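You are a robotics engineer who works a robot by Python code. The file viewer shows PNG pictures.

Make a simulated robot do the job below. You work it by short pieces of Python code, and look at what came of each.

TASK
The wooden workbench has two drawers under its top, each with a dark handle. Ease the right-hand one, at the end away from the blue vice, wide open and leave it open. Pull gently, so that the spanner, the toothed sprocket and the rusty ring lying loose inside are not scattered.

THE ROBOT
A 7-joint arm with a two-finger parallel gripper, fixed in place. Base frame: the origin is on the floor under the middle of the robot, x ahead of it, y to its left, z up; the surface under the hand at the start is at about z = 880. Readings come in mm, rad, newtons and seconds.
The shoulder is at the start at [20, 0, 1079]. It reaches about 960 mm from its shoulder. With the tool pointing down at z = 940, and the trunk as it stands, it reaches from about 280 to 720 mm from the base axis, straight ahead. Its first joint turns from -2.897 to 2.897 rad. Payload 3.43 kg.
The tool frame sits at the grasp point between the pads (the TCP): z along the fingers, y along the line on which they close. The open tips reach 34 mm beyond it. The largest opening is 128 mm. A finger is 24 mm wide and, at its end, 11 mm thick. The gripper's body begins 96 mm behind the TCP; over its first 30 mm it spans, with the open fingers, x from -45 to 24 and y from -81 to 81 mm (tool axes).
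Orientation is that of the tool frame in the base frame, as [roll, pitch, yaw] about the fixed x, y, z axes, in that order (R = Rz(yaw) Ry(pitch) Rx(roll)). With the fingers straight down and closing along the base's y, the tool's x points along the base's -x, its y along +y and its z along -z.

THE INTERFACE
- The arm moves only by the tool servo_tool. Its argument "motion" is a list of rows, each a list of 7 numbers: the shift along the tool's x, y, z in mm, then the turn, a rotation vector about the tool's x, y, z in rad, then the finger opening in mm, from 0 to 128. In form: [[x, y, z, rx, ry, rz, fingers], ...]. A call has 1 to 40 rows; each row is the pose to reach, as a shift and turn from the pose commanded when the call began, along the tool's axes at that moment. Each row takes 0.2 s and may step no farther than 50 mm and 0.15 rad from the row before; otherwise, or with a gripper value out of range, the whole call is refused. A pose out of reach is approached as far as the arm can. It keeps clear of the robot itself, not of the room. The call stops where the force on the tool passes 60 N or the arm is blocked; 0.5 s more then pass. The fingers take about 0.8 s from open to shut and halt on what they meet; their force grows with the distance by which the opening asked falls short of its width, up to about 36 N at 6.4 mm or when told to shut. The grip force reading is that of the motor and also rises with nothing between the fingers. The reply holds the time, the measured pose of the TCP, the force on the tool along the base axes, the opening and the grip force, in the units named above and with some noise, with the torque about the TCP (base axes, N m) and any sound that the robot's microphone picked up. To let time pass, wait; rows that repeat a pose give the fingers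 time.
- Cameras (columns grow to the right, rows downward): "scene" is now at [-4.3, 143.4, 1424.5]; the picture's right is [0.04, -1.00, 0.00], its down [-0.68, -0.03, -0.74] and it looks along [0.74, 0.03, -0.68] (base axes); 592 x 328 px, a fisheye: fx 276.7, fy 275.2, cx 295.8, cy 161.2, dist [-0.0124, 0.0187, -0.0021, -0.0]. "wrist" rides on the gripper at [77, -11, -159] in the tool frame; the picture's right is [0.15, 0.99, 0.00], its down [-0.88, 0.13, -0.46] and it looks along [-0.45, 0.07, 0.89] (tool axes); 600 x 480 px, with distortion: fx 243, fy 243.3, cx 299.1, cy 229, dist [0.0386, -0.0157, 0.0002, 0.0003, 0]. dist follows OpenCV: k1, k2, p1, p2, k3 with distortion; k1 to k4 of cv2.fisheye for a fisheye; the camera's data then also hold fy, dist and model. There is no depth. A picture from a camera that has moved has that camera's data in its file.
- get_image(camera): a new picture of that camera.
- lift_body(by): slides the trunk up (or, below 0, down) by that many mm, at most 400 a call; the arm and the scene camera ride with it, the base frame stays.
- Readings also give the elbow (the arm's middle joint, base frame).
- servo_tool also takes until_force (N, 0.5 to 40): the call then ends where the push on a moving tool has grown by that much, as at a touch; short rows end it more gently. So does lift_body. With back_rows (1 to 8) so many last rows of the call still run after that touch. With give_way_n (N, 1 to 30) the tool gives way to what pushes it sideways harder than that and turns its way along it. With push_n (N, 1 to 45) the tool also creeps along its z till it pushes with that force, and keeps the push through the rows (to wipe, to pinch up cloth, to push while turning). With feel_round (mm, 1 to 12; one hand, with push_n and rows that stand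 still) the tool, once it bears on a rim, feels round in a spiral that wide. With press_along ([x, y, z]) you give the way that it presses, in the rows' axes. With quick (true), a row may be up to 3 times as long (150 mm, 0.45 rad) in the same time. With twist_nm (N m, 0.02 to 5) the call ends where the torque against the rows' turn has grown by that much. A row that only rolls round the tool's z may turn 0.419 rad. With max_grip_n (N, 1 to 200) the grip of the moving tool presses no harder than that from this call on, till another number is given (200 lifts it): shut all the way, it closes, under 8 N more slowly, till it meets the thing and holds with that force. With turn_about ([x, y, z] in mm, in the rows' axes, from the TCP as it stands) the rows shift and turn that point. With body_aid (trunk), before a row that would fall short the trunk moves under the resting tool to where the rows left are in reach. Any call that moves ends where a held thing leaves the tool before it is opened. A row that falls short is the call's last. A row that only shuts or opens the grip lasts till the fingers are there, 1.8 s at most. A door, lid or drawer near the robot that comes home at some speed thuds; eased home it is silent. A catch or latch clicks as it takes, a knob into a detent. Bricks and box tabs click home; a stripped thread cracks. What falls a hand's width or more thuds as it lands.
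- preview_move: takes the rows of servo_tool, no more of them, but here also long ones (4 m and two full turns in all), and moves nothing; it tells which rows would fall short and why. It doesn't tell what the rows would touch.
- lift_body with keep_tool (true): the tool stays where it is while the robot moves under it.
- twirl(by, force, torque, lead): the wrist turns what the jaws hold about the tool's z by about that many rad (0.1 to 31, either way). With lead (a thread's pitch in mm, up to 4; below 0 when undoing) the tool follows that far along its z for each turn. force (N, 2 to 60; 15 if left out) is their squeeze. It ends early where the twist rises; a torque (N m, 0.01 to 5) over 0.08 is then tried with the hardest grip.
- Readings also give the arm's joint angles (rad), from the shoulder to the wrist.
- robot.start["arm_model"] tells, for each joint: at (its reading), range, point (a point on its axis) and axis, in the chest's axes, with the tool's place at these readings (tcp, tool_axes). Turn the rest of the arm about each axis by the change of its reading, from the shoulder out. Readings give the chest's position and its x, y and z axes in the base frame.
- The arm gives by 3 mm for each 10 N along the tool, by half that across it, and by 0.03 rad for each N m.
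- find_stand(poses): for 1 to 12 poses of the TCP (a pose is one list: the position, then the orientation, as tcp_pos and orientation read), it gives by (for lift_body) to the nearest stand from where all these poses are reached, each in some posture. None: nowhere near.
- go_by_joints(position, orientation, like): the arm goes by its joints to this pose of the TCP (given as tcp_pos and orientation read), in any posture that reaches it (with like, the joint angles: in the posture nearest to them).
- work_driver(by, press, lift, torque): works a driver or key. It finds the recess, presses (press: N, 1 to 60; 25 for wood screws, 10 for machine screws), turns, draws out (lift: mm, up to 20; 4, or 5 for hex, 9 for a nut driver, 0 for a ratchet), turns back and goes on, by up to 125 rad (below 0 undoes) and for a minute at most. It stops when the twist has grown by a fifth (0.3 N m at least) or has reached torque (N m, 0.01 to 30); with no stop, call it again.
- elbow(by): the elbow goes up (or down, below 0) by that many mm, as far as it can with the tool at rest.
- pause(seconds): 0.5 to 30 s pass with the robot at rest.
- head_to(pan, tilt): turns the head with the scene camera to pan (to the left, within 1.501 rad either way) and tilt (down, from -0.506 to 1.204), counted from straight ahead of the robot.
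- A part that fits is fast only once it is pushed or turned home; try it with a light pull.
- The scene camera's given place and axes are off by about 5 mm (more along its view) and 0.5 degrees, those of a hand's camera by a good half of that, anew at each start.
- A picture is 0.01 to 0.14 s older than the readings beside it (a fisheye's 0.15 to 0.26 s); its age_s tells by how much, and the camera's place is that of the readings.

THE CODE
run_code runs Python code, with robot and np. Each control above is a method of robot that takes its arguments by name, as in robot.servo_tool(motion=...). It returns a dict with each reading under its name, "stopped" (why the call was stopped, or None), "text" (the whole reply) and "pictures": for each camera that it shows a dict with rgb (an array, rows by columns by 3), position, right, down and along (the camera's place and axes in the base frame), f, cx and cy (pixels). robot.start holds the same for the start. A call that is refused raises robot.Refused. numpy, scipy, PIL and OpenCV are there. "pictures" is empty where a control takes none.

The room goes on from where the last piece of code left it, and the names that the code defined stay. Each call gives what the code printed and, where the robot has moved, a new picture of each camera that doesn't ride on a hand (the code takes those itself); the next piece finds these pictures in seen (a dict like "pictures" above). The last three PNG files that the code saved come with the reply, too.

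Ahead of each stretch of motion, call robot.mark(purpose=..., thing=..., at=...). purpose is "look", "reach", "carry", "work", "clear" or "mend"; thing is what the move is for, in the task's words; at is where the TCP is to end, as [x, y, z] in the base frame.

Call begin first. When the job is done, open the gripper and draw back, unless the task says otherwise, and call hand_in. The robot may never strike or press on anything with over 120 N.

Request:
begin()

```text
The code runs in /workdir/runs/start0.
clock: 0.0
tcp_pos: [417.6, 399.3, 1002.2]
orientation: [-3.141, 0.0, 3.141]
force: [0.0, 0.0, 0.7]
torque: [-0.01, 0.04, 0.0]
finger_gap: 127.8
gripper_force: 0.1
joint angles: [-0.789, 0.581, -0.002, 1.405, 0.0, 1.155, 0.787]
elbow: [180.5, 161.2, 1357.2]
trunk travel left (down, up): [-143.0, 181.0]
chest position: [0.8, -0.7, 1080.4]
chest axes: [[1.0, 0.0, 0.0], [0.0, 1.0, 0.0], [0.0, 0.0, 1.0]]
head pan, tilt: [0.04, 0.744]
at 0 s; pictures: scene
```

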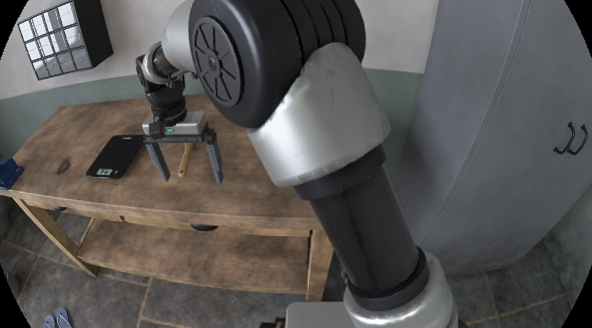

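```python
from PIL import Image
import json
print({k:v for k,v in robot.start.items() if k not in('pictures','text')})
def save(p,name,s=2,box=None):
    im=Image.fromarray(p['rgb'])
    if box: im=im.crop(box)
    im=im.resize((int(im.width*s),int(im.height*s)),Image.LANCZOS); im.save(name)
r=robot.get_image(camera='scene'); S0=r['pictures']['scene']
r=robot.get_image(camera='wrist'); W0=r['pictures']['wrist']
print({k:v for k,v in S0.items() if k!='rgb'})
print({k:v for k,v in W0.items() if k!='rgb'})
save(S0,'s0.png',2.5); save(W0,'w0.png',2); save(S0,'s0c.png',5,(0,140,350,328))
```

```text
{'stopped': None, 'clock': 0.0, 'tcp_pos': [417.6, 399.3, 1002.2], 'orientation': [-3.141, 0.0, 3.141], 'force': [0.0, 0.0, 0.7], 'torque': [-0.01, 0.04, 0.0], 'finger_gap': 127.8, 'gripper_force': 0.1, 'joint angles': [-0.789, 0.581, -0.002, 1.405, 0.0, 1.155, 0.787], 'elbow': [180.5, 161.2, 1357.2], 'trunk travel left (down, up)': [-143.0, 181.0], 'chest position': [0.8, -0.7, 1080.4], 'chest axes': [[1.0, 0.0, 0.0], [0.0, 1.0, 0.0], [0.0, 0.0, 1.0]], 'head pan, tilt': [0.04, 0.744], 'arm_model': {'at': [-0.78837, 0.58207, -0.00105, 1.40464, 0.0007, 1.15488, 0.78714], 'range': [[-2.86234, 2.86234], [-1.46608, 2.05949], [-2.56563, 2.56563], [0.03491, 2.56563], [-2.86234, 2.86234], [-2.00713, 2.00713], [-3.00197, 3.00197]], 'point': [[20.0, 0.0, -150.0], [20.0, 0.0, 0.0], [61.9, 42.1, 90.2], [180.8, 161.6, 280.9], [263.3, 244.5, 268.6], [417.0, 398.7, 172.5], [417.0, 398.7, 102.5]], 'axis': [[0.0, 0.0, -1.0], [-0.7091, 0.7051, 0.0], [0.3876, 0.3898, 0.8353], [-0.7085, 0.7057, -0.0006], [0.6458, 0.6479, -0.404], [-0.7083, 0.7059, 0.0], [0.0001, 0.0, -1.0]], 'slides': [False, False, False, False, False, False, False], 'tcp': [417.1, 398.7, -78.5], 'tool_axes': [[-1.0, 0.0, -0.0001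], [0.0, 1.0, 0.0], [0.0001, 0.0, -1.0]]}}
{'position': array([  -4.3,  143.4, 1424.5]), 'right': array([ 0.0397, -0.9992,  0.    ]), 'down': array([-0.6767, -0.0269, -0.7358]), 'along': array([ 0.7352,  0.0292, -0.6772]), 'f': 276.7, 'cx': 295.8, 'cy': 161.2, 'fy': 275.2, 'dist': array([-0.0124,  0.0187, -0.0021, -0.    ]), 'model': 'fisheye', 'age_s': 0.22}
{'position': array([ 337.9,  387.5, 1159.3]), 'right': array([-1.461e-01,  9.892e-01,  4.000e-04]), 'down': array([0.8802, 0.1298, 0.4565]), 'along': array([ 0.4515,  0.067 , -0.8897]), 'f': 243.0, 'cx': 299.1, 'cy': 229.0, 'fy': 243.3, 'dist': array([ 0.0386, -0.0157,  0.0002,  0.0003,  0.    ]), 'model': 'radial', 'age_s': 0.03}
at 0 s; pictures: s0.png, w0.png, s0c.png
```

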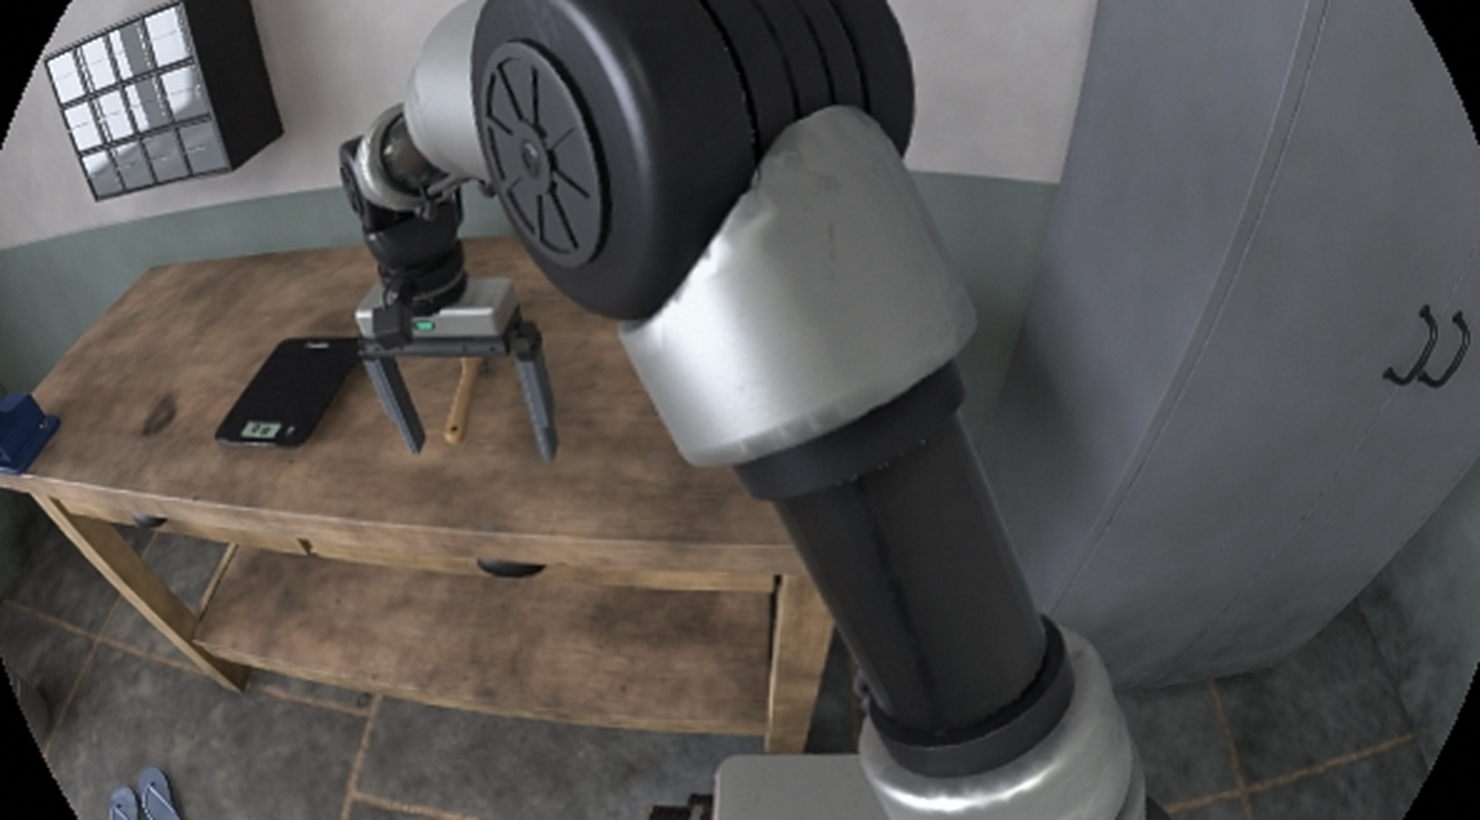

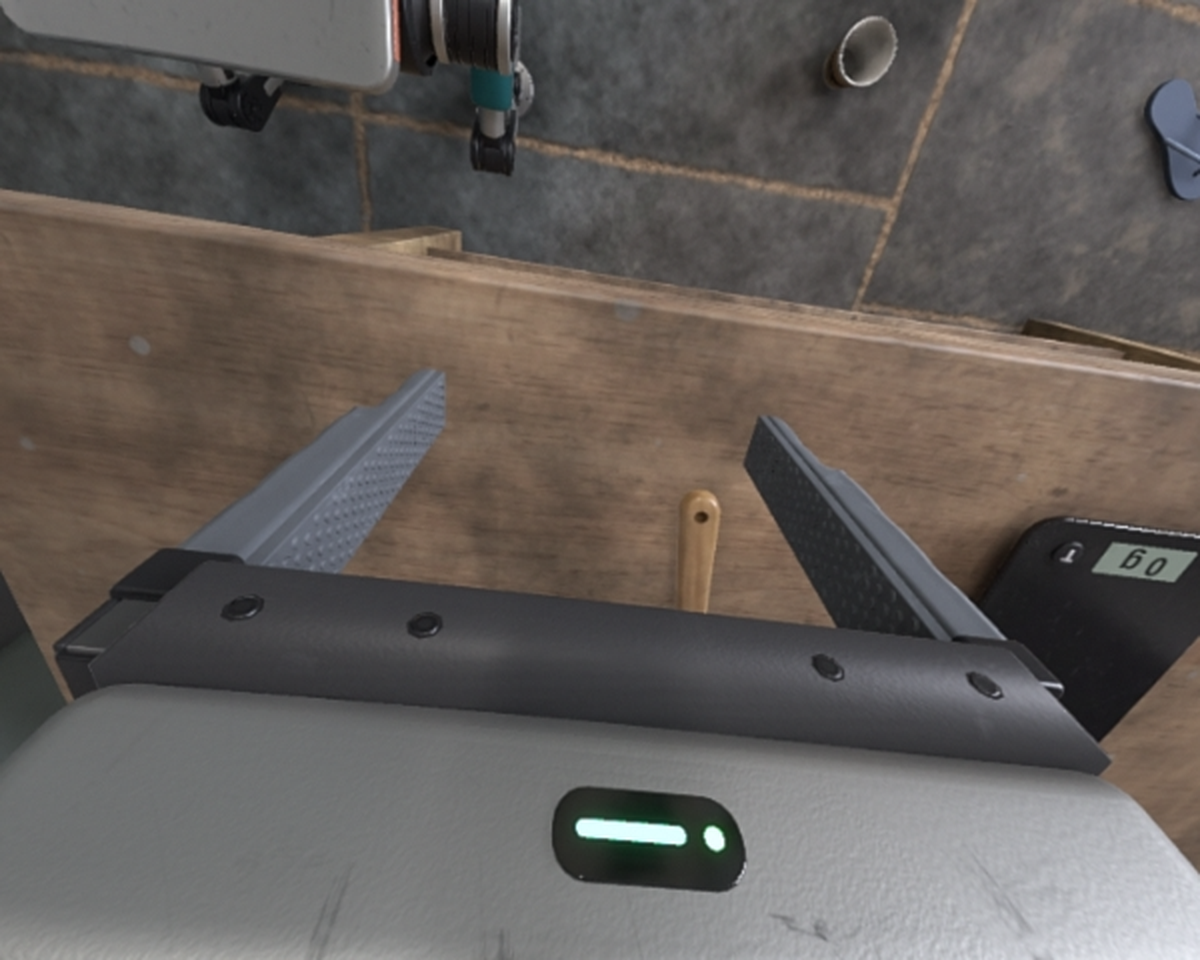

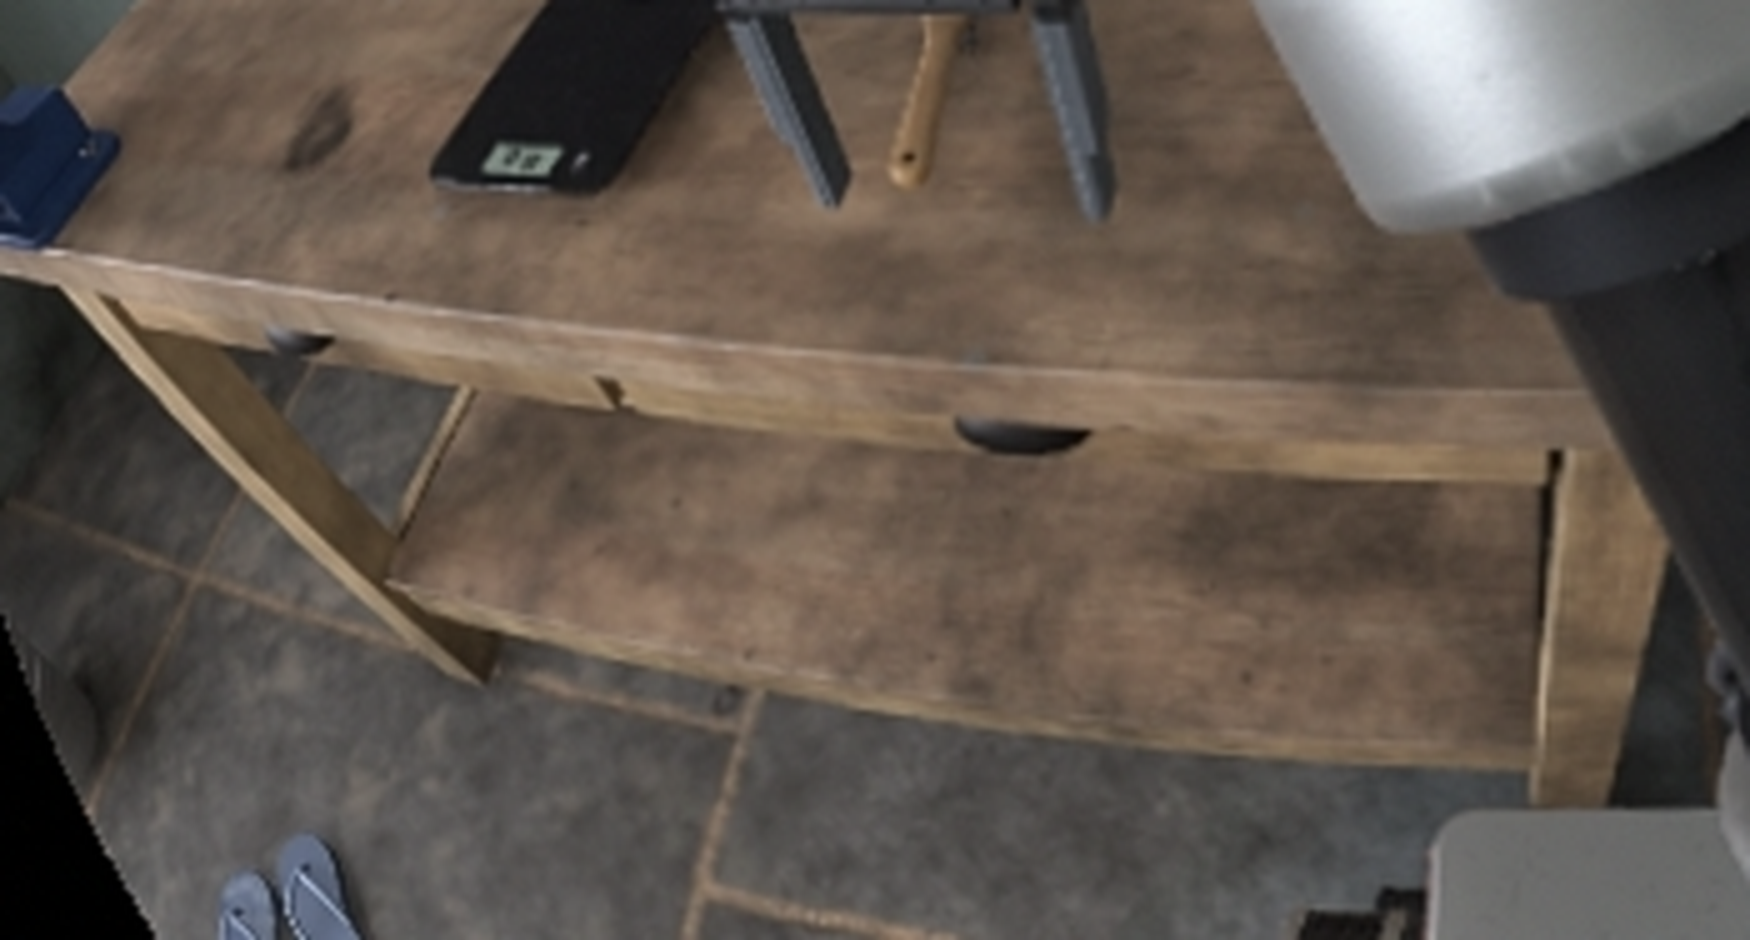

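```python
import cv2
from scipy.spatial.transform import Rotation as Rot
np.set_printoptions(precision=3,suppress=True)
def Kmat(p): return np.array([[p['f'],0,p['cx']],[0,p['fy'],p['cy']],[0,0,1.]])
def ray(p,u,v):
    pt=np.array([[[u,v]]],float)
    if p['model']=='fisheye': n=cv2.fisheye.undistortPoints(pt,Kmat(p),np.array(p['dist'],float))[0,0]
    else: n=cv2.undistortPoints(pt,Kmat(p),np.array(p['dist'],float))[0,0]
    d=p['right']*n[0]+p['down']*n[1]+p['along']
    return np.array(p['position'],float),d/np.linalg.norm(d)
def hit(p,u,v,ax,val):
    o,d=ray(p,u,v); return o+d*(val-o[ax])/d[ax]
def proj(p,P):
    P=np.atleast_2d(np.array(P,float))-p['position']
    C=np.stack([P@p['right'],P@p['down'],P@p['along']],1)
    if p['model']=='fisheye': uv,_=cv2.fisheye.projectPoints(C[:,None,:],np.zeros(3),np.zeros(3),Kmat(p),np.array(p['dist'],float))
    else: uv,_=cv2.projectPoints(C,np.zeros(3),np.zeros(3),Kmat(p),np.array(p['dist'],float))
    return uv[:,0]
def tri(*obs):
    A=np.zeros((3,3));b=np.zeros(3);rs=[]
    for p,u,v in obs:
        o,d=ray(p,u,v);M=np.eye(3)-np.outer(d,d);A+=M;b+=M@o;rs.append((o,M))
    X=np.linalg.solve(A,b);return X,[round(float(np.linalg.norm(M@(X-o))),1) for o,M in rs]
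c=lambda x,y:(x/5-.5,y/5+140-.5)
w=lambda x,y:(x/2-.5,y/2-.5)
print('hole',tri((S0,*c(907,157)),(W0,*w(701,517))))
print('spot',tri((S0,*c(975,357)),(W0,*w(627,312))))
print('disp',tri((S0,*c(522,160)),(W0,*w(1143,562))))
for q in [(200,268),(600,330),(1000,367),(1300,383),(1550,391)]: print('edge',hit(S0,*c(*q),2,880))
for q in [(0,190),(300,238),(600,292),(900,336),(1190,375)]: print('edgeW',hit(W0,*w(*q),2,880))
for q in [(487,683),(1570,800)]: print('floor',hit(S0,*c(*q),2,0))
for x in (330,340,350,360,370,380,390):
    print(x,[hit(S0,*c(*q),0,x) for q in [(955,420),(1090,432),(1025,455),(1545,485),(1545,450),(625,408)]])
save(S0,'s0c.png',14,(165,205,245,245))
save(S0,'s0d.png',14,(30,185,110,225))
```

```text
hole (array([474.616, 465.423, 939.004]), [2.5, 2.5])
spot (array([383.378, 411.493, 888.942]), [2.3, 2.3])
disp (array([501.286, 791.732, 887.606]), [1.8, 1.8])
edge [ 382.994 1068.074  880.   ]
edge [380.526 659.231 880.   ]
edge [383.341 402.345 880.   ]
edge [385.617 247.072 880.   ]
edge [386.451 125.925 880.   ]
edgeW [374.79   92.612 880.   ]
edgeW [375.321 236.767 880.   ]
edgeW [378.073 393.969 880.   ]
edgeW [377.673 565.181 880.   ]
edgeW [375.298 739.927 880.   ]
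floor [ 423.033 1409.397    0.   ]
floor [475.19   69.991   0.   ]
330 [array([330.   , 403.011, 908.565]), array([330.   , 335.179, 908.644]), array([330.   , 374.091, 883.289]), array([330.   , 127.824, 884.06 ]), array([330.   , 128.899, 913.626]), array([330.   , 613.987, 881.508])]
340 [array([340.   , 410.776, 893.132]), array([340.   , 340.916, 893.213]), array([340.   , 380.992, 867.1  ]), array([340.   , 127.358, 867.894]), array([340.   , 128.465, 898.344]), array([340.   , 628.064, 865.265])]
350 [array([350.   , 418.542, 877.698]), array([350.   , 346.653, 877.782]), array([350.   , 387.893, 850.91 ]), array([350.   , 126.892, 851.727]), array([350.   , 128.032, 883.062]), array([350.   , 642.141, 849.023])]
360 [array([360.   , 426.308, 862.265]), array([360.   , 352.389, 862.351]), array([360.   , 394.793, 834.721]), array([360.   , 126.426, 835.561]), array([360.   , 127.598, 867.78 ]), array([360.   , 656.217, 832.78 ])]
370 [array([370.   , 434.074, 846.832]), array([370.   , 358.126, 846.921]), array([370.   , 401.694, 818.532]), array([370.   , 125.96 , 819.395]), array([370.   , 127.164, 852.499]), array([370.   , 670.294, 816.537])]
380 [array([380.   , 441.839, 831.398]), array([380.   , 363.863, 831.49 ]), array([380.   , 408.595, 802.342]), array([380.   , 125.494, 803.229]), array([380.   , 126.73 , 837.217]), array([380.   , 684.371, 800.295])]
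390 [array([390.   , 449.605, 815.965]), array([390.   , 369.599, 816.059]), array([390.   , 415.496, 786.153]), array([390.   , 125.028, 787.062]), array([390.   , 126.296, 821.935]), array([390.   , 698.448, 784.052])]
at 0 s; pictures: s0c.png, s0d.png
```

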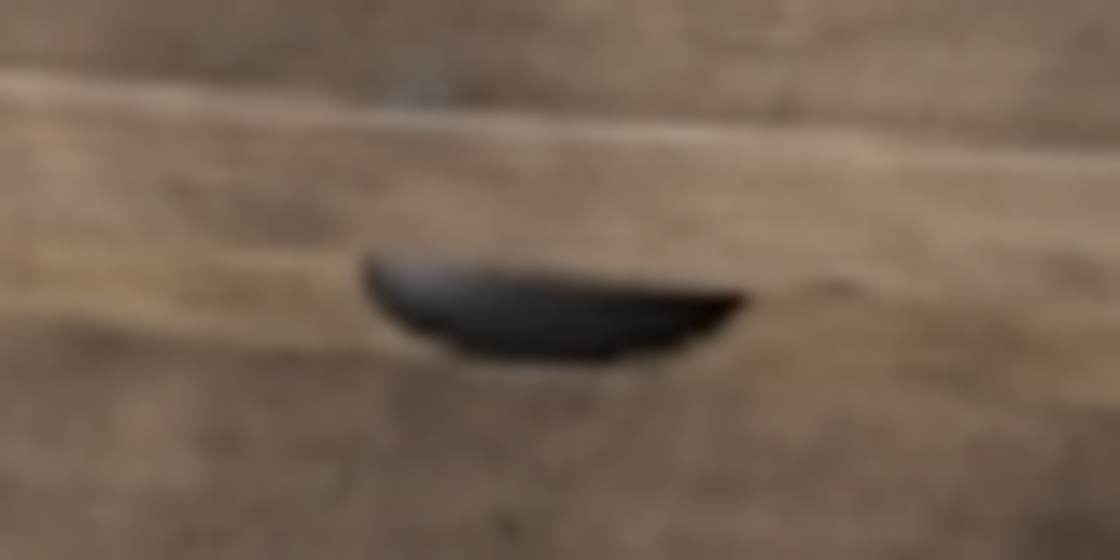

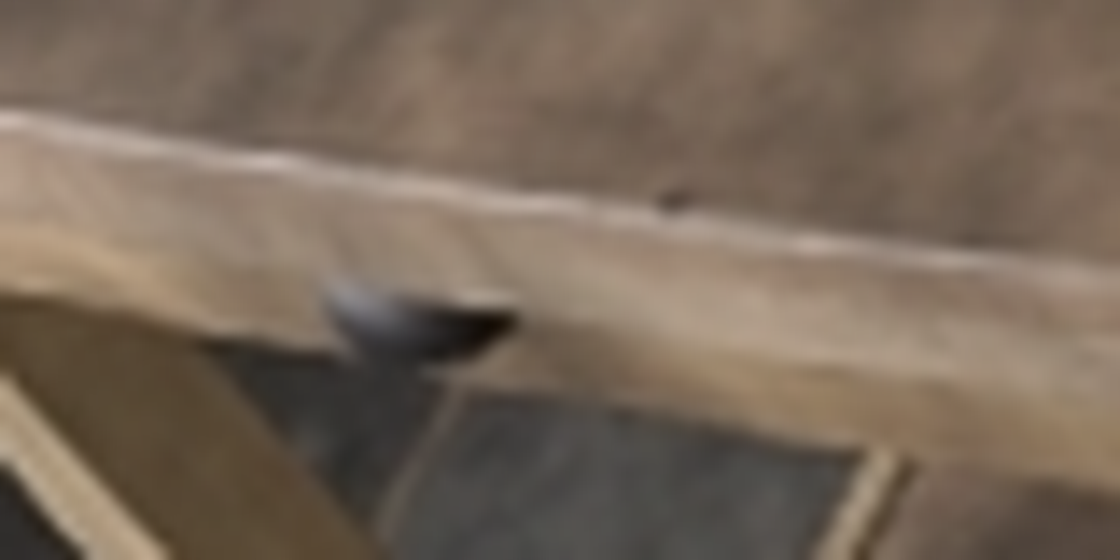

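```python
print('base corner',tri((S0,*c(1440,818)),(W0,*w(388,85))))
s=lambda x,y:(x/2.5-.5,y/2.5-.5)
print('back',hit(S0,*s(152,267),2,885),hit(S0,*s(500,238),2,885))
print('right leg foot W',hit(W0,*w(460,231),2,0),hit(W0,*w(428,226),2,0),'left',hit(W0,*w(1030,320),2,0))
print('shelf corner',tri((S0,*c(1533,750)),(W0,*w(428,249))))
save(W0,'w0c.png',5,(0,0,300,140))
def ori(R): return list(Rot.from_matrix(R).as_euler('xyz'))
def Rtool(side,pitch=0,yaw=0):
    z=np.array([1.,0,0]); x=np.array([0,side*1.,0]); y=np.cross(z,x)
    R=np.stack([x,y,z],1)
    return Rot.from_euler('z',yaw).as_matrix()@Rot.from_euler('y',-pitch).as_matrix()@R
for side in (1,-1):
  for pitch in (0,0.3,0.6):
    o=ori(Rtool(side,pitch))
    r=robot.find_stand(poses=[[x,425,785]+o for x in (390,300,200,100,30,-30)])
    print(side,pitch,r['text'])
```

```text
base corner (array([266.17 , 177.716, 582.043]), [2.5, 2.5])
back [ 984.346 1499.849  885.   ] [985.828 593.726 885.   ]
right leg foot W [426.756  99.237   0.   ] [427.519  31.948   0.   ] left [ 427.402 1400.503    0.   ]
shelf corner (array([439.757, 113.095, 256.406]), [4.4, 4.4])
1 0 by: -100.0
1 0.3 by: None
1 0.6 by: None
-1 0 by: None
-1 0.3 by: -100.0
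-1 0.6 by: None
at 0 s; pictures: scene, w0c.png
```

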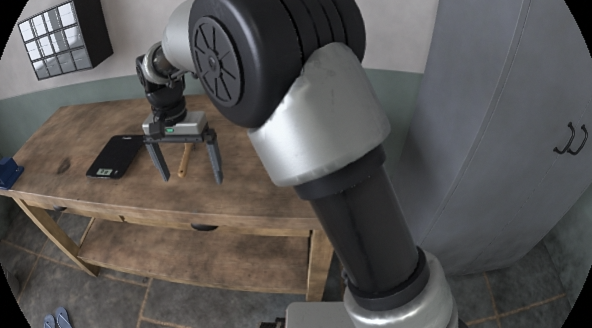

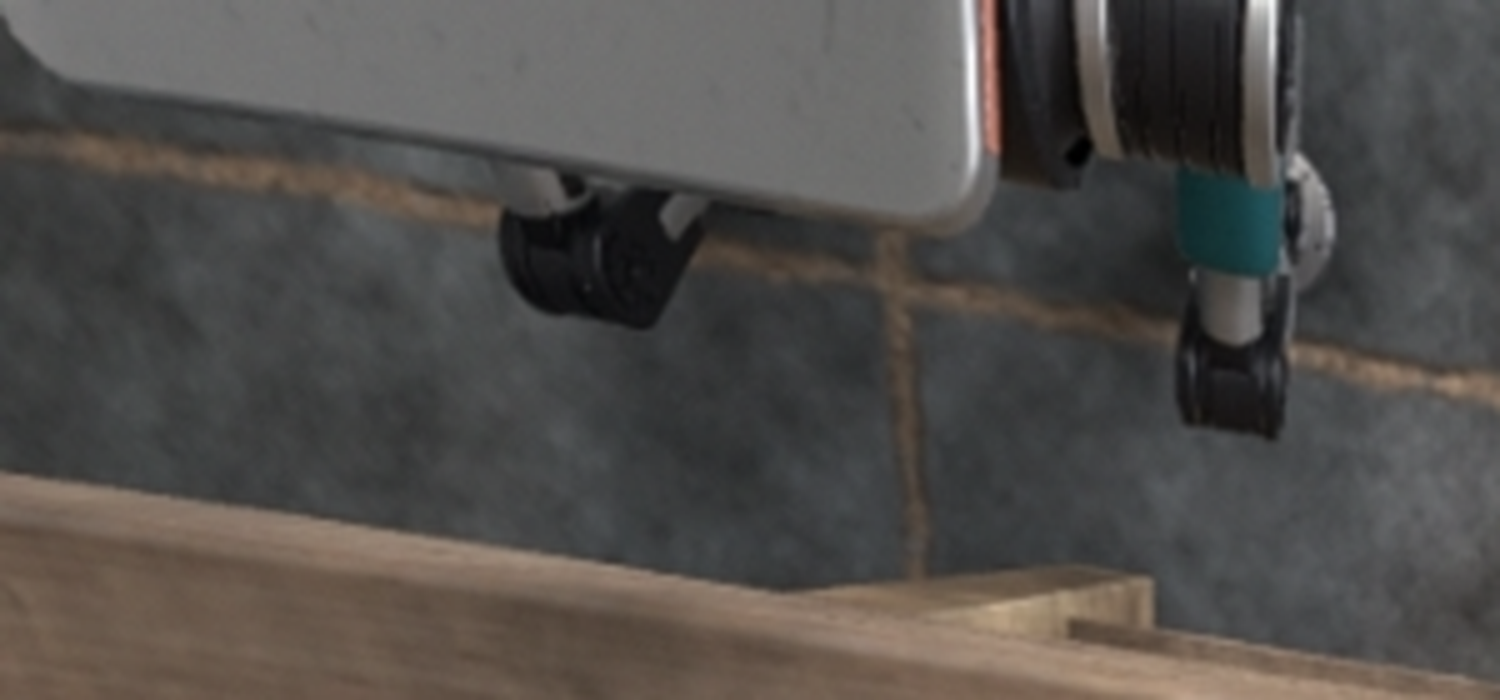

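```python
for z in (150,200,250,300,350,400):
    print(z,hit(W0,1230/5,435/5,2,z),hit(W0,590/5,320/5,2,z))
AM=robot.start['arm_model']; q0=np.array(AM['at']); RNG=np.array(AM['range'])
PT=np.array(AM['point']); AX=np.array(AM['axis']); AX/=np.linalg.norm(AX,axis=1)[:,None]
def fk(q,chest):
    R=np.eye(3);t=np.array(chest,float);pts=[]
    for i in range(7):
        pts.append(R@PT[i]+t)
        Ri=Rot.from_rotvec(AX[i]*(q[i]-q0[i])).as_matrix()
        t=t+R@(PT[i]-Ri@PT[i]);R=R@Ri
    return R@np.array(AM['tcp'])+t, R@np.array(AM['tool_axes']).T, np.array(pts)
from scipy.optimize import least_squares
def ik(P,R,qi,chest,wq=1.0):
    def f(q):
        p,r,_=fk(q,chest)
        return np.r_[p-P,300*Rot.from_matrix(r@R.T).as_rotvec(),wq*(q-qi)]
    s=least_squares(f,np.clip(qi,RNG[:,0]+1e-3,RNG[:,1]-1e-3),bounds=(RNG[:,0],RNG[:,1]))
    return s.x,np.linalg.norm(s.fun[:6])
from scipy.spatial.transform import Slerp
P0=np.array(robot.start['tcp_pos']);R0=Rot.from_euler('xyz',robot.start['orientation']).as_matrix()
for dz in (0,-100,-140):
  ch=[0.8,-0.7,1080.4+dz]
  for side in (1,-1):
    Rg=Rtool(side,0); q=q0.copy()
    sl=Slerp([0,1],Rot.from_matrix([R0,Rg]))
    for t in np.linspace(0,1,10):
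        q,e=ik(P0+(np.array([300,425,785])-P0)*t,sl(t).as_matrix(),q,ch)
    print('dz',dz,'side',side)
    for x in (300,390,300,200,100,30,-30):
        q,e=ik(np.array([x,425,785.]),Rg,q,ch); print(x,q,round(e,1),fk(q,ch)[2][3].round())
```

```text
150 [316.349 193.561 150.   ] [ 315.759 -239.225  150.   ]
200 [317.416 203.169 200.   ] [ 316.856 -208.178  200.   ]
250 [318.484 212.776 250.   ] [ 317.953 -177.13   250.   ]
300 [319.552 222.384 300.   ] [ 319.049 -146.083  300.   ]
350 [320.619 231.991 350.   ] [ 320.146 -115.035  350.   ]
400 [321.687 241.599 400.   ] [321.243 -83.988 400.   ]
dz 0 side 1
300 [-1.967  1.455 -0.513  1.715  1.94  -1.087  1.403] 0.0 [-102.  339. 1091.]
390 [-1.831  1.513 -0.615  1.663  1.822 -0.968  1.445] 0.0 [ -52.  354. 1072.]
300 [-1.963  1.453 -0.509  1.715  1.936 -1.091  1.405] 0.0 [-101.  340. 1092.]
200 [-2.089  1.405 -0.393  1.698  2.067 -1.248  1.347] 0.0 [-146.  319. 1107.]
100 [-2.197  1.39  -0.289  1.602  2.187 -1.423  1.281] 0.0 [-182.  297. 1111.]
30 [-2.265  1.403 -0.229  1.485  2.258 -1.555  1.23 ] 0.0 [-204.  282. 1106.]
-30 [-2.319  1.435 -0.186  1.348  2.306 -1.676  1.18 ] 0.0 [-220.  269. 1094.]
dz 0 side -1
300 [-1.856  1.402 -0.388  1.716 -1.324  1.207  1.446] 0.0 [ -67.  349. 1108.]
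390 [-1.724  1.448 -0.488  1.664 -1.447  1.094  1.473] 0.0 [ -18.  359. 1093.]
300 [-1.852  1.4   -0.385  1.716 -1.328  1.21   1.447] 0.0 [ -66.  349. 1109.]
200 [-1.978  1.368 -0.268  1.699 -1.189  1.355  1.4  ] 0.0 [-113.  333. 1119.]
100 [-2.092  1.366 -0.163  1.602 -1.063  1.515  1.34 ] 0.0 [-153.  314. 1119.]
30 [-2.167  1.387 -0.102  1.485 -0.989  1.636  1.29 ] 0.0 [-178.  300. 1111.]
-30 [-2.229  1.423 -0.059  1.348 -0.94   1.747  1.239] 0.0 [-199.  286. 1098.]
dz -100 side 1
300 [-2.563  2.059 -1.408  1.941  0.638  0.59   3.002] 14.3 [-224.  201.  806.]
390 [-2.324  2.059 -1.427  1.882  0.641  0.411  3.002] 10.9 [-169.  254.  807.]
300 [-2.563  2.059 -1.408  1.941  0.638  0.59   3.002] 14.3 [-224.  201.  806.]
200 [-2.787  2.059 -1.428  1.933  0.618  0.83   3.002] 19.5 [-263.  142.  807.]
100 [-2.862  2.059 -1.529  1.768  0.58   1.139  3.002] 32.6 [-274.  121.  810.]
30 [-2.862  2.059 -1.627  1.588  0.563  1.376  3.002] 46.1 [-276.  122.  813.]
-30 [-2.862  2.059 -1.713  1.429  0.562  1.566  3.002] 51.3 [-277.  122.  816.]
dz -100 side -1
300 [-1.722  1.087 -0.246  1.909 -1.5    1.362  1.401] 0.0 [ -21.  332. 1117.]
390 [-1.592  1.12  -0.339  1.857 -1.648  1.249  1.416] 0.0 [  26.  338. 1107.]
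300 [-1.72   1.087 -0.243  1.909 -1.502  1.364  1.402] 0.0 [ -20.  332. 1117.]
200 [-1.853  1.074 -0.131  1.892 -1.334  1.499  1.37 ] 0.0 [ -67.  321. 1121.]
100 [-1.979  1.091 -0.029  1.796 -1.182  1.645  1.326] 0.0 [-111.  308. 1114.]
30 [-2.064  1.124  0.03   1.682 -1.096  1.754  1.287] 0.0 [-141.  299. 1103.]
-30 [-2.136  1.167  0.07   1.552 -1.039  1.853  1.245] 0.0 [-166.  290. 1089.]
dz -140 side 1
300 [-2.556  2.038 -1.454  1.964  0.591  0.587  3.002] 0.0 [-226.  206.  774.]
390 [-2.318  2.029 -1.473  1.912  0.618  0.404  2.973] 0.0 [-171.  259.  778.]
300 [-2.556  2.038 -1.454  1.964  0.591  0.587  3.002] 0.0 [-226.  206.  774.]
200 [-2.781  2.059 -1.48   1.95   0.582  0.838  3.002] 1.4 [-263.  144.  769.]
100 [-2.862  2.059 -1.578  1.79   0.546  1.143  3.002] 19.8 [-275.  122.  772.]
30 [-2.862  2.059 -1.677  1.611  0.533  1.379  3.002] 34.8 [-277.  122.  775.]
-30 [-2.862  2.059 -1.763  1.453  0.535  1.568  3.002] 39.1 [-278.  122.  777.]
dz -140 side -1
300 [-1.673  0.97  -0.193  1.965 -1.544  1.414  1.353] 0.0 [  -5.  315. 1115.]
390 [-1.542  0.999 -0.284  1.912 -1.697  1.297  1.362] 0.0 [  40.  320. 1106.]
300 [-1.671  0.969 -0.191  1.965 -1.545  1.416  1.353] 0.0 [  -4.  315. 1115.]
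200 [-1.808  0.963 -0.081  1.947 -1.369  1.551  1.33 ] 0.0 [ -51.  307. 1116.]
100 [-1.94   0.988  0.018  1.851 -1.212  1.694  1.294] 0.0 [ -95.  298. 1108.]
30 [-2.029  1.026  0.074  1.737 -1.123  1.801  1.26 ] 0.0 [-126.  291. 1096.]
-30 [-2.104  1.074  0.113  1.608 -1.065  1.897  1.224] 0.0 [-152.  284. 1081.]
at 0 s; pictures: none, as the robot has not moved
```

```python
cmdP=P0.copy();cmdR=R0.copy()
def rows(poses,P=None,R=None):
    P=cmdP if P is None else P;R=cmdR if R is None else R
    return [[float(v) for v in np.r_[R.T@(np.array(p,float)-P),Rot.from_matrix(R.T@r).as_rotvec(),g]] for p,r,g in poses]
def bez(pts,t):
    pts=[np.array(p,float) for p in pts]
    while len(pts)>1: pts=[a+(b-a)*t for a,b in zip(pts,pts[1:])]
    return pts[0]
for side in (-1,1):
  for pitch in (0,0.3):
    Rg=Rtool(side,pitch); sl=Slerp([0,1],Rot.from_matrix([R0,Rg]))
    ps=[(bez([P0,[250,410,1000],[200,425,785],[290,425,785]],t),sl(t).as_matrix(),70) for t in np.linspace(0,1,21)[1:]]
    ps+=[([x,425,785],Rg,70) for x in (340,390,340,290,240,190,140,90,40,-10,-60)]
    r=robot.preview_move(motion=rows(ps)); print(side,pitch,r['text'])
```

```text
-1 0 would fall short: row 30, 31 (row 30: the arm would meet the robot's body; short by 45.0 mm and 0.0 rad; the last pose is in reach with the trunk moved by -100.0 mm; with body_aid the robot looks for a place from which the rows are in reach)
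-1 0.3 would fall short: row 28, 29, 30, 31 (row 28: the arm would meet the robot's body; short by 30.0 mm and 0.0 rad; the last pose is in reach with the trunk moved by -100.0 mm; with body_aid the robot looks for a place from which the rows are in reach)
1 0 would fall short: row 11, 12, 13, 14, 15, 16, 17, 18, 19, 20, 21, 22, 23, 24, 25, 26, 27, 28, 29, 30, 31 (row 11: joint 6, 7 at its end (1 is at the shoulder); short by 14.0 mm and 0.087 rad; the last pose is in reach with the trunk moved by -50.0 mm; with body_aid the robot looks for a place from which the rows are in reach)
1 0.3 would fall short: row 11, 12, 13, 14, 15, 16, 17, 18, 19, 20, 21, 22, 23, 24, 25, 26, 27, 28, 29, 30, 31 (row 11: joint 6, 7 at its end (1 is at the shoulder); short by 18.0 mm and 0.122 rad; the last pose is in reach with the trunk moved by -50.0 mm; with body_aid the robot looks for a place from which the rows are in reach)
at 0 s; pictures: scene
```

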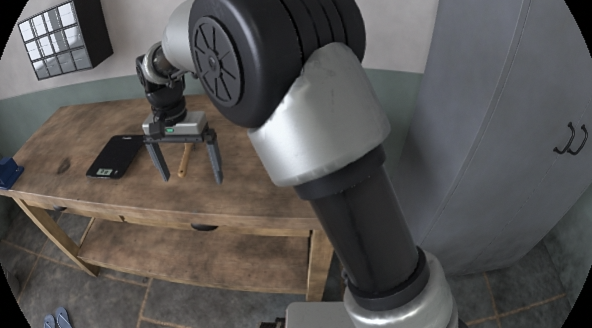

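```python
robot.mark(purpose='look',thing='right-hand drawer and the room in front of it',at=[417.6,399.3,1002.2])
r=robot.head_to(pan=1.05,tilt=1.08); print(r['text'])
S1=robot.get_image(camera='scene')['pictures']['scene']; save(S1,'s1.png',2.5)
print({k:v for k,v in S1.items() if k!='rgb'})
```

```text
clock: 1.7
tcp_pos: [417.7, 399.3, 1002.2]
orientation: [-3.141, 0.0, 3.141]
force: [-0.8, 0.1, -1.0]
torque: [-0.02, 0.0, -0.01]
finger_gap: 127.8
gripper_force: 0.1
joint angles: [-0.789, 0.581, -0.002, 1.405, 0.0, 1.155, 0.787]
elbow: [180.5, 161.2, 1357.2]
trunk travel left (down, up): [-143.0, 181.0]
chest position: [0.8, -0.7, 1080.4]
chest axes: [[1.0, 0.0, 0.0], [0.0, 1.0, 0.0], [0.0, 0.0, 1.0]]
head pan, tilt: [1.051, 1.08]
{'position': array([ -57.1,  197.4, 1398.7]), 'right': array([ 0.868, -0.496,  0.   ]), 'down': array([-0.438, -0.766, -0.471]), 'along': array([ 0.234,  0.409, -0.882]), 'f': 276.7, 'cx': 295.8, 'cy': 161.2, 'fy': 275.2, 'dist': array([-0.012,  0.019, -0.002, -0.   ]), 'model': 'fisheye', 'age_s': 0.224}
at 2 s; pictures: scene, s1.png
```

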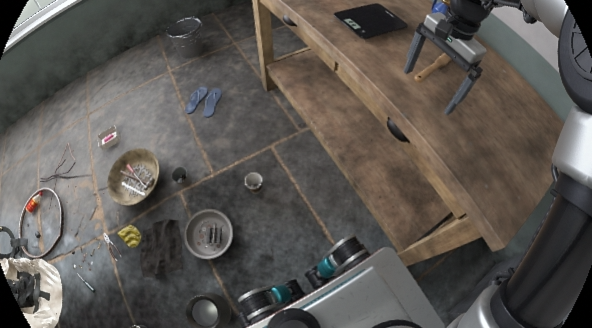

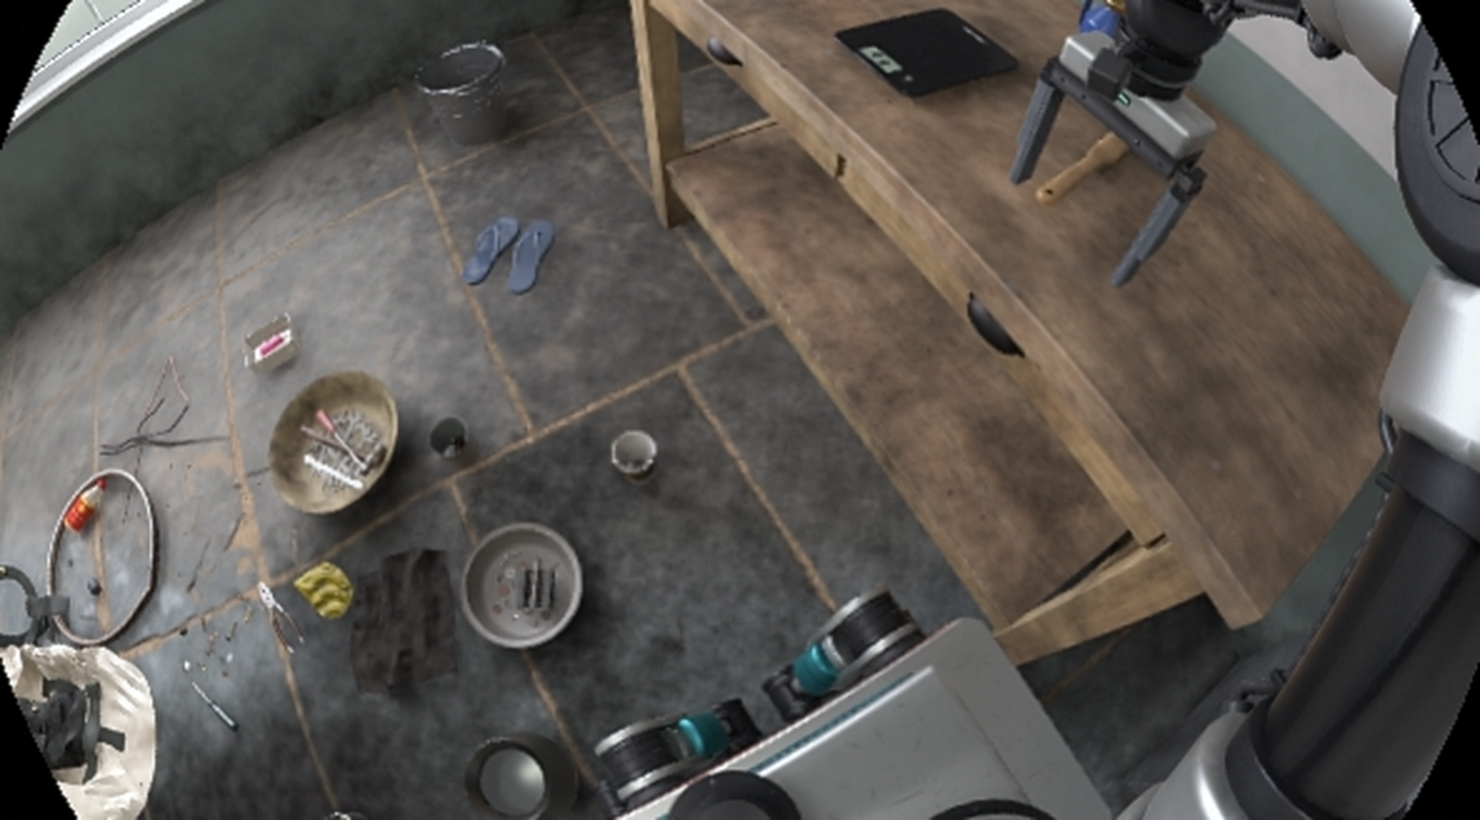

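```python
print('base corner',tri((S0,*c(1440,818)),(W0,*w(388,85)),(S1,*s(972,620))))
print('dr right-bottom',tri((S0,*c(1545,485)),(S1,*s(1145,545))))
for x in (400,410,420,430):
    print(x,[hit(S1,*s(*q),0,x) for q in [(971,292),(1026,355),(984,337),(1145,545),(840,182)]])
print('top',hit(S1,*s(1262,618),0,379),hit(S1,*s(1230,628),0,379))
save(S1,'s1c.png',14,(365,100,435,160))
Rg=Rtool(-1,0); sl=Slerp([0,1],Rot.from_matrix([R0,Rg]))
def hull(g):
    L=[[x,y,34] for x in(-12,12) for y in (-g/2-11,g/2+11)]
    L+=[[x,y,z] for x in(-45,24) for y in (-81,81) for z in (-96,-126)]
    L+=[[100,y,z] for y in (-40,20) for z in (-140,-185)]
    return np.array(L,float)
def clear(p):
    dx=np.maximum(377-p[:,0],0);dz=np.maximum(p[:,2]-888,0);return np.hypot(dx,dz).min()
PRE=np.array([285,428,785.])
ss=lambda t:t*t*(3-2*t)
ease=lambda t:0.5*t+0.5*ss(t)
path=[]
for t in ease(np.linspace(0,1,21)[1:]):
    p=bez([P0,[300,405,1010],[190,428,800],PRE],t);R=sl(t).as_matrix();g=128+(64-128)*t
    path.append((p,R,g)); print(p.round(),round(clear(hull(g)@R.T+p)))
print(robot.preview_move(motion=rows(path))['text'])
```

```text
base corner (array([264.507, 175.544, 572.737]), [5.1, 3.8, 5.3])
dr right-bottom (array([435.043, 123.437, 715.074]), [0.7, 0.7])
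400 [array([400.   , 471.112, 800.184]), array([400.   , 373.17 , 801.945]), array([400.   , 429.762, 761.941]), array([400.   , 129.212, 764.443]), array([400.   , 727.075, 752.718])]
410 [array([410.  , 477.1 , 787.09]), array([410.   , 377.015, 788.89 ]), array([410.   , 434.846, 748.011]), array([410.   , 127.72 , 750.567]), array([410.   , 738.663, 738.586])]
420 [array([420.   , 483.088, 773.997]), array([420.   , 380.861, 775.834]), array([420.   , 439.929, 734.08 ]), array([420.   , 126.228, 736.692]), array([420.   , 750.25 , 724.454])]
430 [array([430.   , 489.076, 760.903]), array([430.   , 384.706, 762.779]), array([430.   , 445.013, 720.15 ]), array([430.   , 124.736, 722.816]), array([430.   , 761.838, 710.321])]
top [379.     10.939 883.991] [379.     12.557 834.602]
[ 408.  400. 1002.] 77
[ 395.  401. 1001.] 73
[381. 402. 998.] 66
[365. 403. 992.] 60
[349. 405. 983.] 53
[331. 406. 972.] 52
[315. 409. 957.] 58
[299. 411. 941.] 69
[284. 413. 922.] 66
[272. 416. 902.] 65
[262. 418. 882.] 68
[254. 420. 863.] 72
[250. 422. 845.] 77
[249. 424. 828.] 80
[251. 425. 815.] 81
[255. 427. 804.] 79
[262. 427. 796.] 75
[269. 428. 790.] 70
[277. 428. 787.] 64
[285. 428. 785.] 58
every row is in reach
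at 2 s; pictures: scene, s1c.png
```

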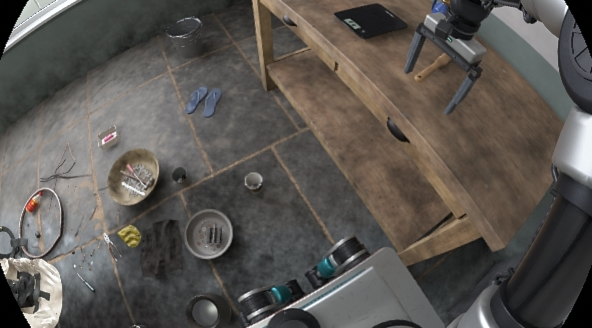

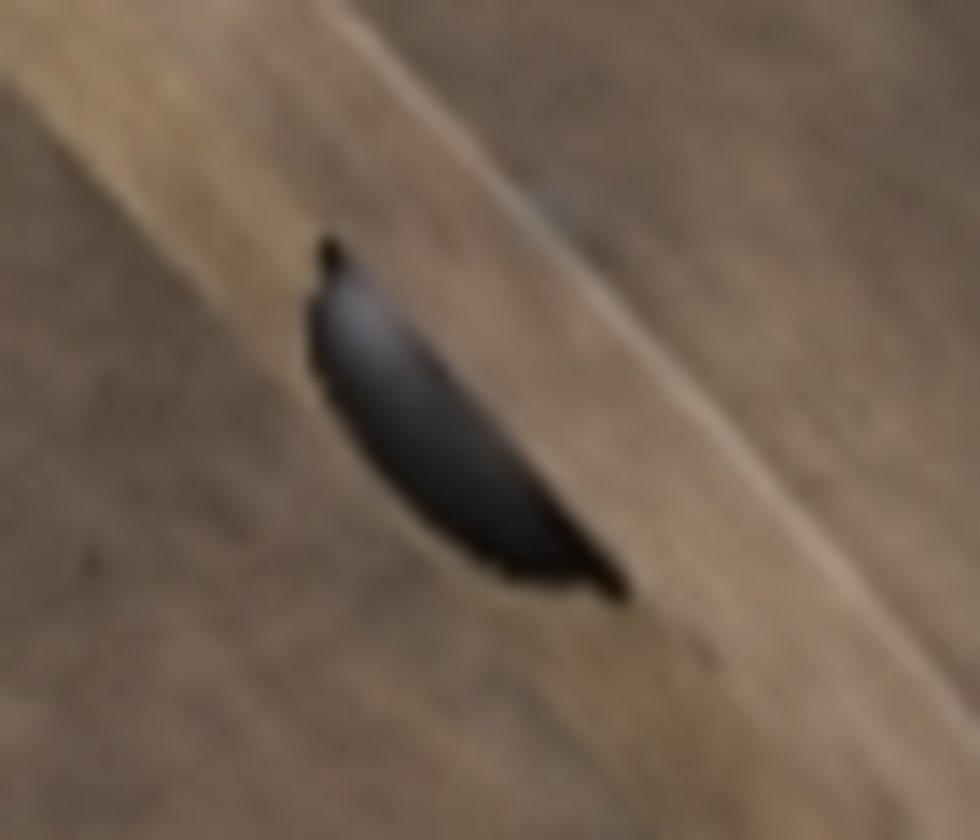

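```python
PRE=np.array([310,436,781.])
path=[]
for t in ease(np.linspace(0,1,21)[1:]):
    p=bez([P0,[300,405,1010],[190,436,785],PRE],t);R=sl(t).as_matrix();g=128+(60-128)*t
    path.append((p,R,g))
print([round(clear(hull(g)@R.T+p)) for p,R,g in path])
robot.mark(purpose='reach',thing='dark handle of the right-hand drawer',at=[float(v) for v in PRE])
r=robot.servo_tool(motion=rows(path)); print(r['text'])
cmdP=PRE.copy();cmdR=Rg.copy()
W1=robot.get_image(camera='wrist')['pictures']['wrist']; save(W1,'w1.png',2)
print({k:v for k,v in W1.items() if k!='rgb'})
```

```text
[77, 72, 66, 59, 51, 50, 57, 64, 60, 59, 62, 67, 70, 70, 68, 64, 57, 49, 41, 33]
clock: 6.2
tcp_pos: [309.3, 435.3, 778.8]
orientation: [-1.57, -0.002, -1.57]
force: [-0.3, 0.8, -0.3]
torque: [0.02, 0.02, -0.02]
finger_gap: 59.9
gripper_force: 0.1
joint angles: [-1.798, 1.408, -0.354, 1.669, -1.368, 1.239, 1.431]
elbow: [-51.7, 355.2, 1102.3]
joints allow a turn about the tool's z of: [0.349, -4.363]
trunk travel left (down, up): [-143.0, 181.0]
chest position: [0.8, -0.7, 1080.4]
chest axes: [[1.0, 0.0, 0.0], [0.0, 1.0, 0.0], [0.0, 0.0, 1.0]]
head pan, tilt: [1.052, 1.08]
{'position': array([149.5, 359.2, 790. ]), 'right': array([-0.001, -0.148, -0.989]), 'down': array([-0.457,  0.88 , -0.131]), 'along': array([ 0.89 ,  0.451, -0.068]), 'f': 243.0, 'cx': 299.1, 'cy': 229.0, 'fy': 243.3, 'dist': array([ 0.039, -0.016,  0.   ,  0.   ,  0.   ]), 'model': 'radial', 'age_s': 0.043}
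at 6 s; pictures: scene, w1.png
```

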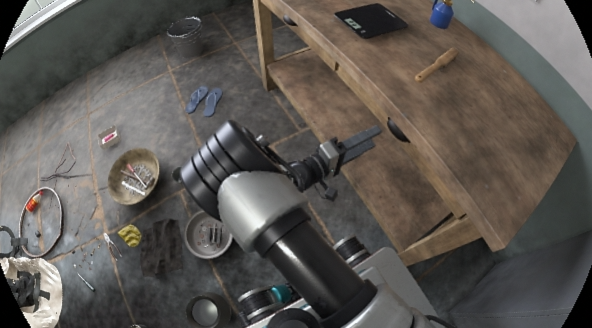

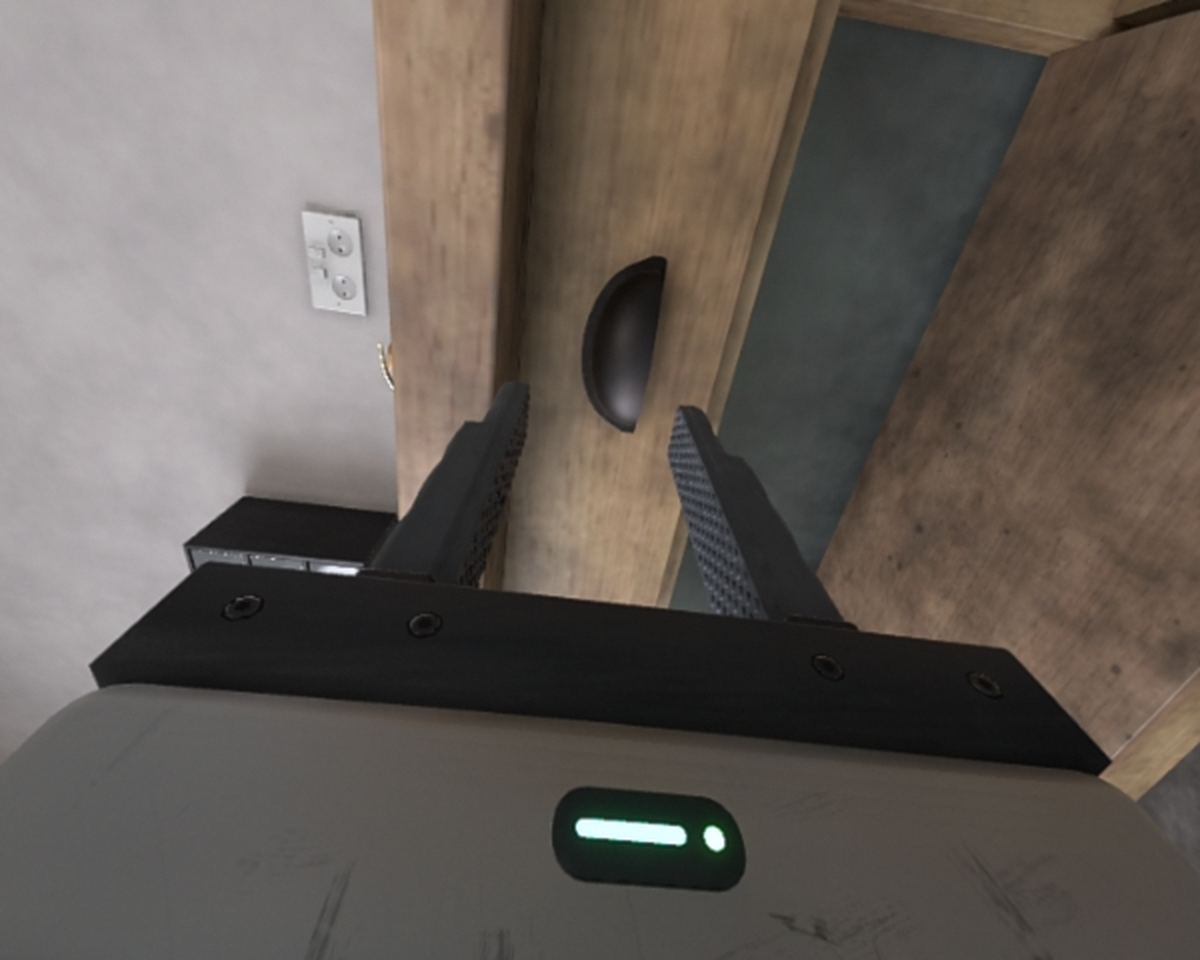

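```python
def avg(cam,n=8):
    ps=[robot.get_image(camera=cam)['pictures'][cam] for _ in range(n)]
    p=dict(ps[-1]);p['rgb']=np.mean([q['rgb'] for q in ps],0).round().astype(np.uint8);return p
def gam(p,g=0.6):
    q=dict(p);q['rgb']=(255*(p['rgb']/255.)**g).astype(np.uint8);return q
W1=avg('wrist'); S2=avg('scene')
save(gam(W1),'w1c.png',9,(260,115,370,230))
k=lambda x,y:(x/14+365-.5,y/14+100-.5)
print('right end',tri((S1,*k(632,603)),(W1,*w(666,257))))
print('left end',tri((S1,*k(325,232)),(W1,*w(634,433))))
for x in (420,425,430,435):
    print(x,[hit(W1,*w(*q),0,x) for q in [(666,257),(634,433),(582,355),(595,355),(535,170),(765,190),(812,10),(660,600),(545,10),(503,580)]])
print([hit(W1,*w(*q),0,379) for q in [(375,10),(398,510),(511,10),(494,380)]])
print('tips',proj(W1,[[309.3+34,435.3-12,778.8+30],[309.3+34,435.3-12,778.8-30],[309.3+34,435.3+12,778.8-30]])*2+1)
print('tips scene',proj(S2,[[309.3+34,435.3,778.8+41],[309.3+34,435.3,778.8-30]]))
save(gam(S2),'s2c.png',10,(330,95,430,175))
```

```text
right end (array([434.512, 381.26 , 751.583]), [4.1, 4.1])
left end (array([441.178, 490.627, 748.238]), [5.3, 5.3])
420 [array([420.   , 376.336, 752.524]), array([420.   , 475.746, 750.877]), array([420.   , 432.871, 788.503]), array([420.   , 431.79 , 781.265]), array([420.   , 348.456, 822.203]), array([420.   , 340.526, 711.645]), array([420.   , 274.806, 712.407]), array([420.   , 604.413, 708.089]), array([420.   , 291.08 , 822.901]), array([420.   , 602.457, 822.808])]
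425 [array([425.   , 376.653, 751.831]), array([425.   , 477.901, 750.154]), array([425.   , 434.233, 788.475]), array([425.   , 433.131, 781.103]), array([425.   , 348.258, 822.798]), array([425.   , 340.181, 710.197]), array([425.   , 273.246, 710.973]), array([425.   , 608.945, 706.575]), array([425.   , 289.821, 823.51 ]), array([425.   , 606.954, 823.415])]
430 [array([430.   , 376.97 , 751.138]), array([430.   , 480.055, 749.431]), array([430.   , 435.595, 788.447]), array([430.   , 434.473, 780.942]), array([430.   , 348.059, 823.394]), array([430.   , 339.836, 708.749]), array([430.   , 271.687, 709.538]), array([430.   , 613.478, 705.061]), array([430.   , 288.562, 824.118]), array([430.   , 611.45 , 824.021])]
435 [array([435.   , 377.286, 750.445]), array([435.   , 482.209, 748.707]), array([435.   , 436.957, 788.419]), array([435.   , 435.815, 780.78 ]), array([435.   , 347.861, 823.989]), array([435.   , 339.491, 707.3  ]), array([435.   , 270.127, 708.104]), array([435.   , 618.01 , 703.547]), array([435.   , 287.303, 824.726]), array([435.   , 615.946, 824.627])]
[array([379.   , 310.522, 877.507]), array([379.   , 523.685, 878.507]), array([379.   , 303.217, 829.85 ]), array([379.   , 440.351, 829.625])]
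tips [[530.419 374.888]
 [673.293 395.367]
 [661.468 446.454]]
tips scene [[382.856 129.192]
 [376.396 143.236]]
at 6 s; pictures: w1c.png, s2c.png
```

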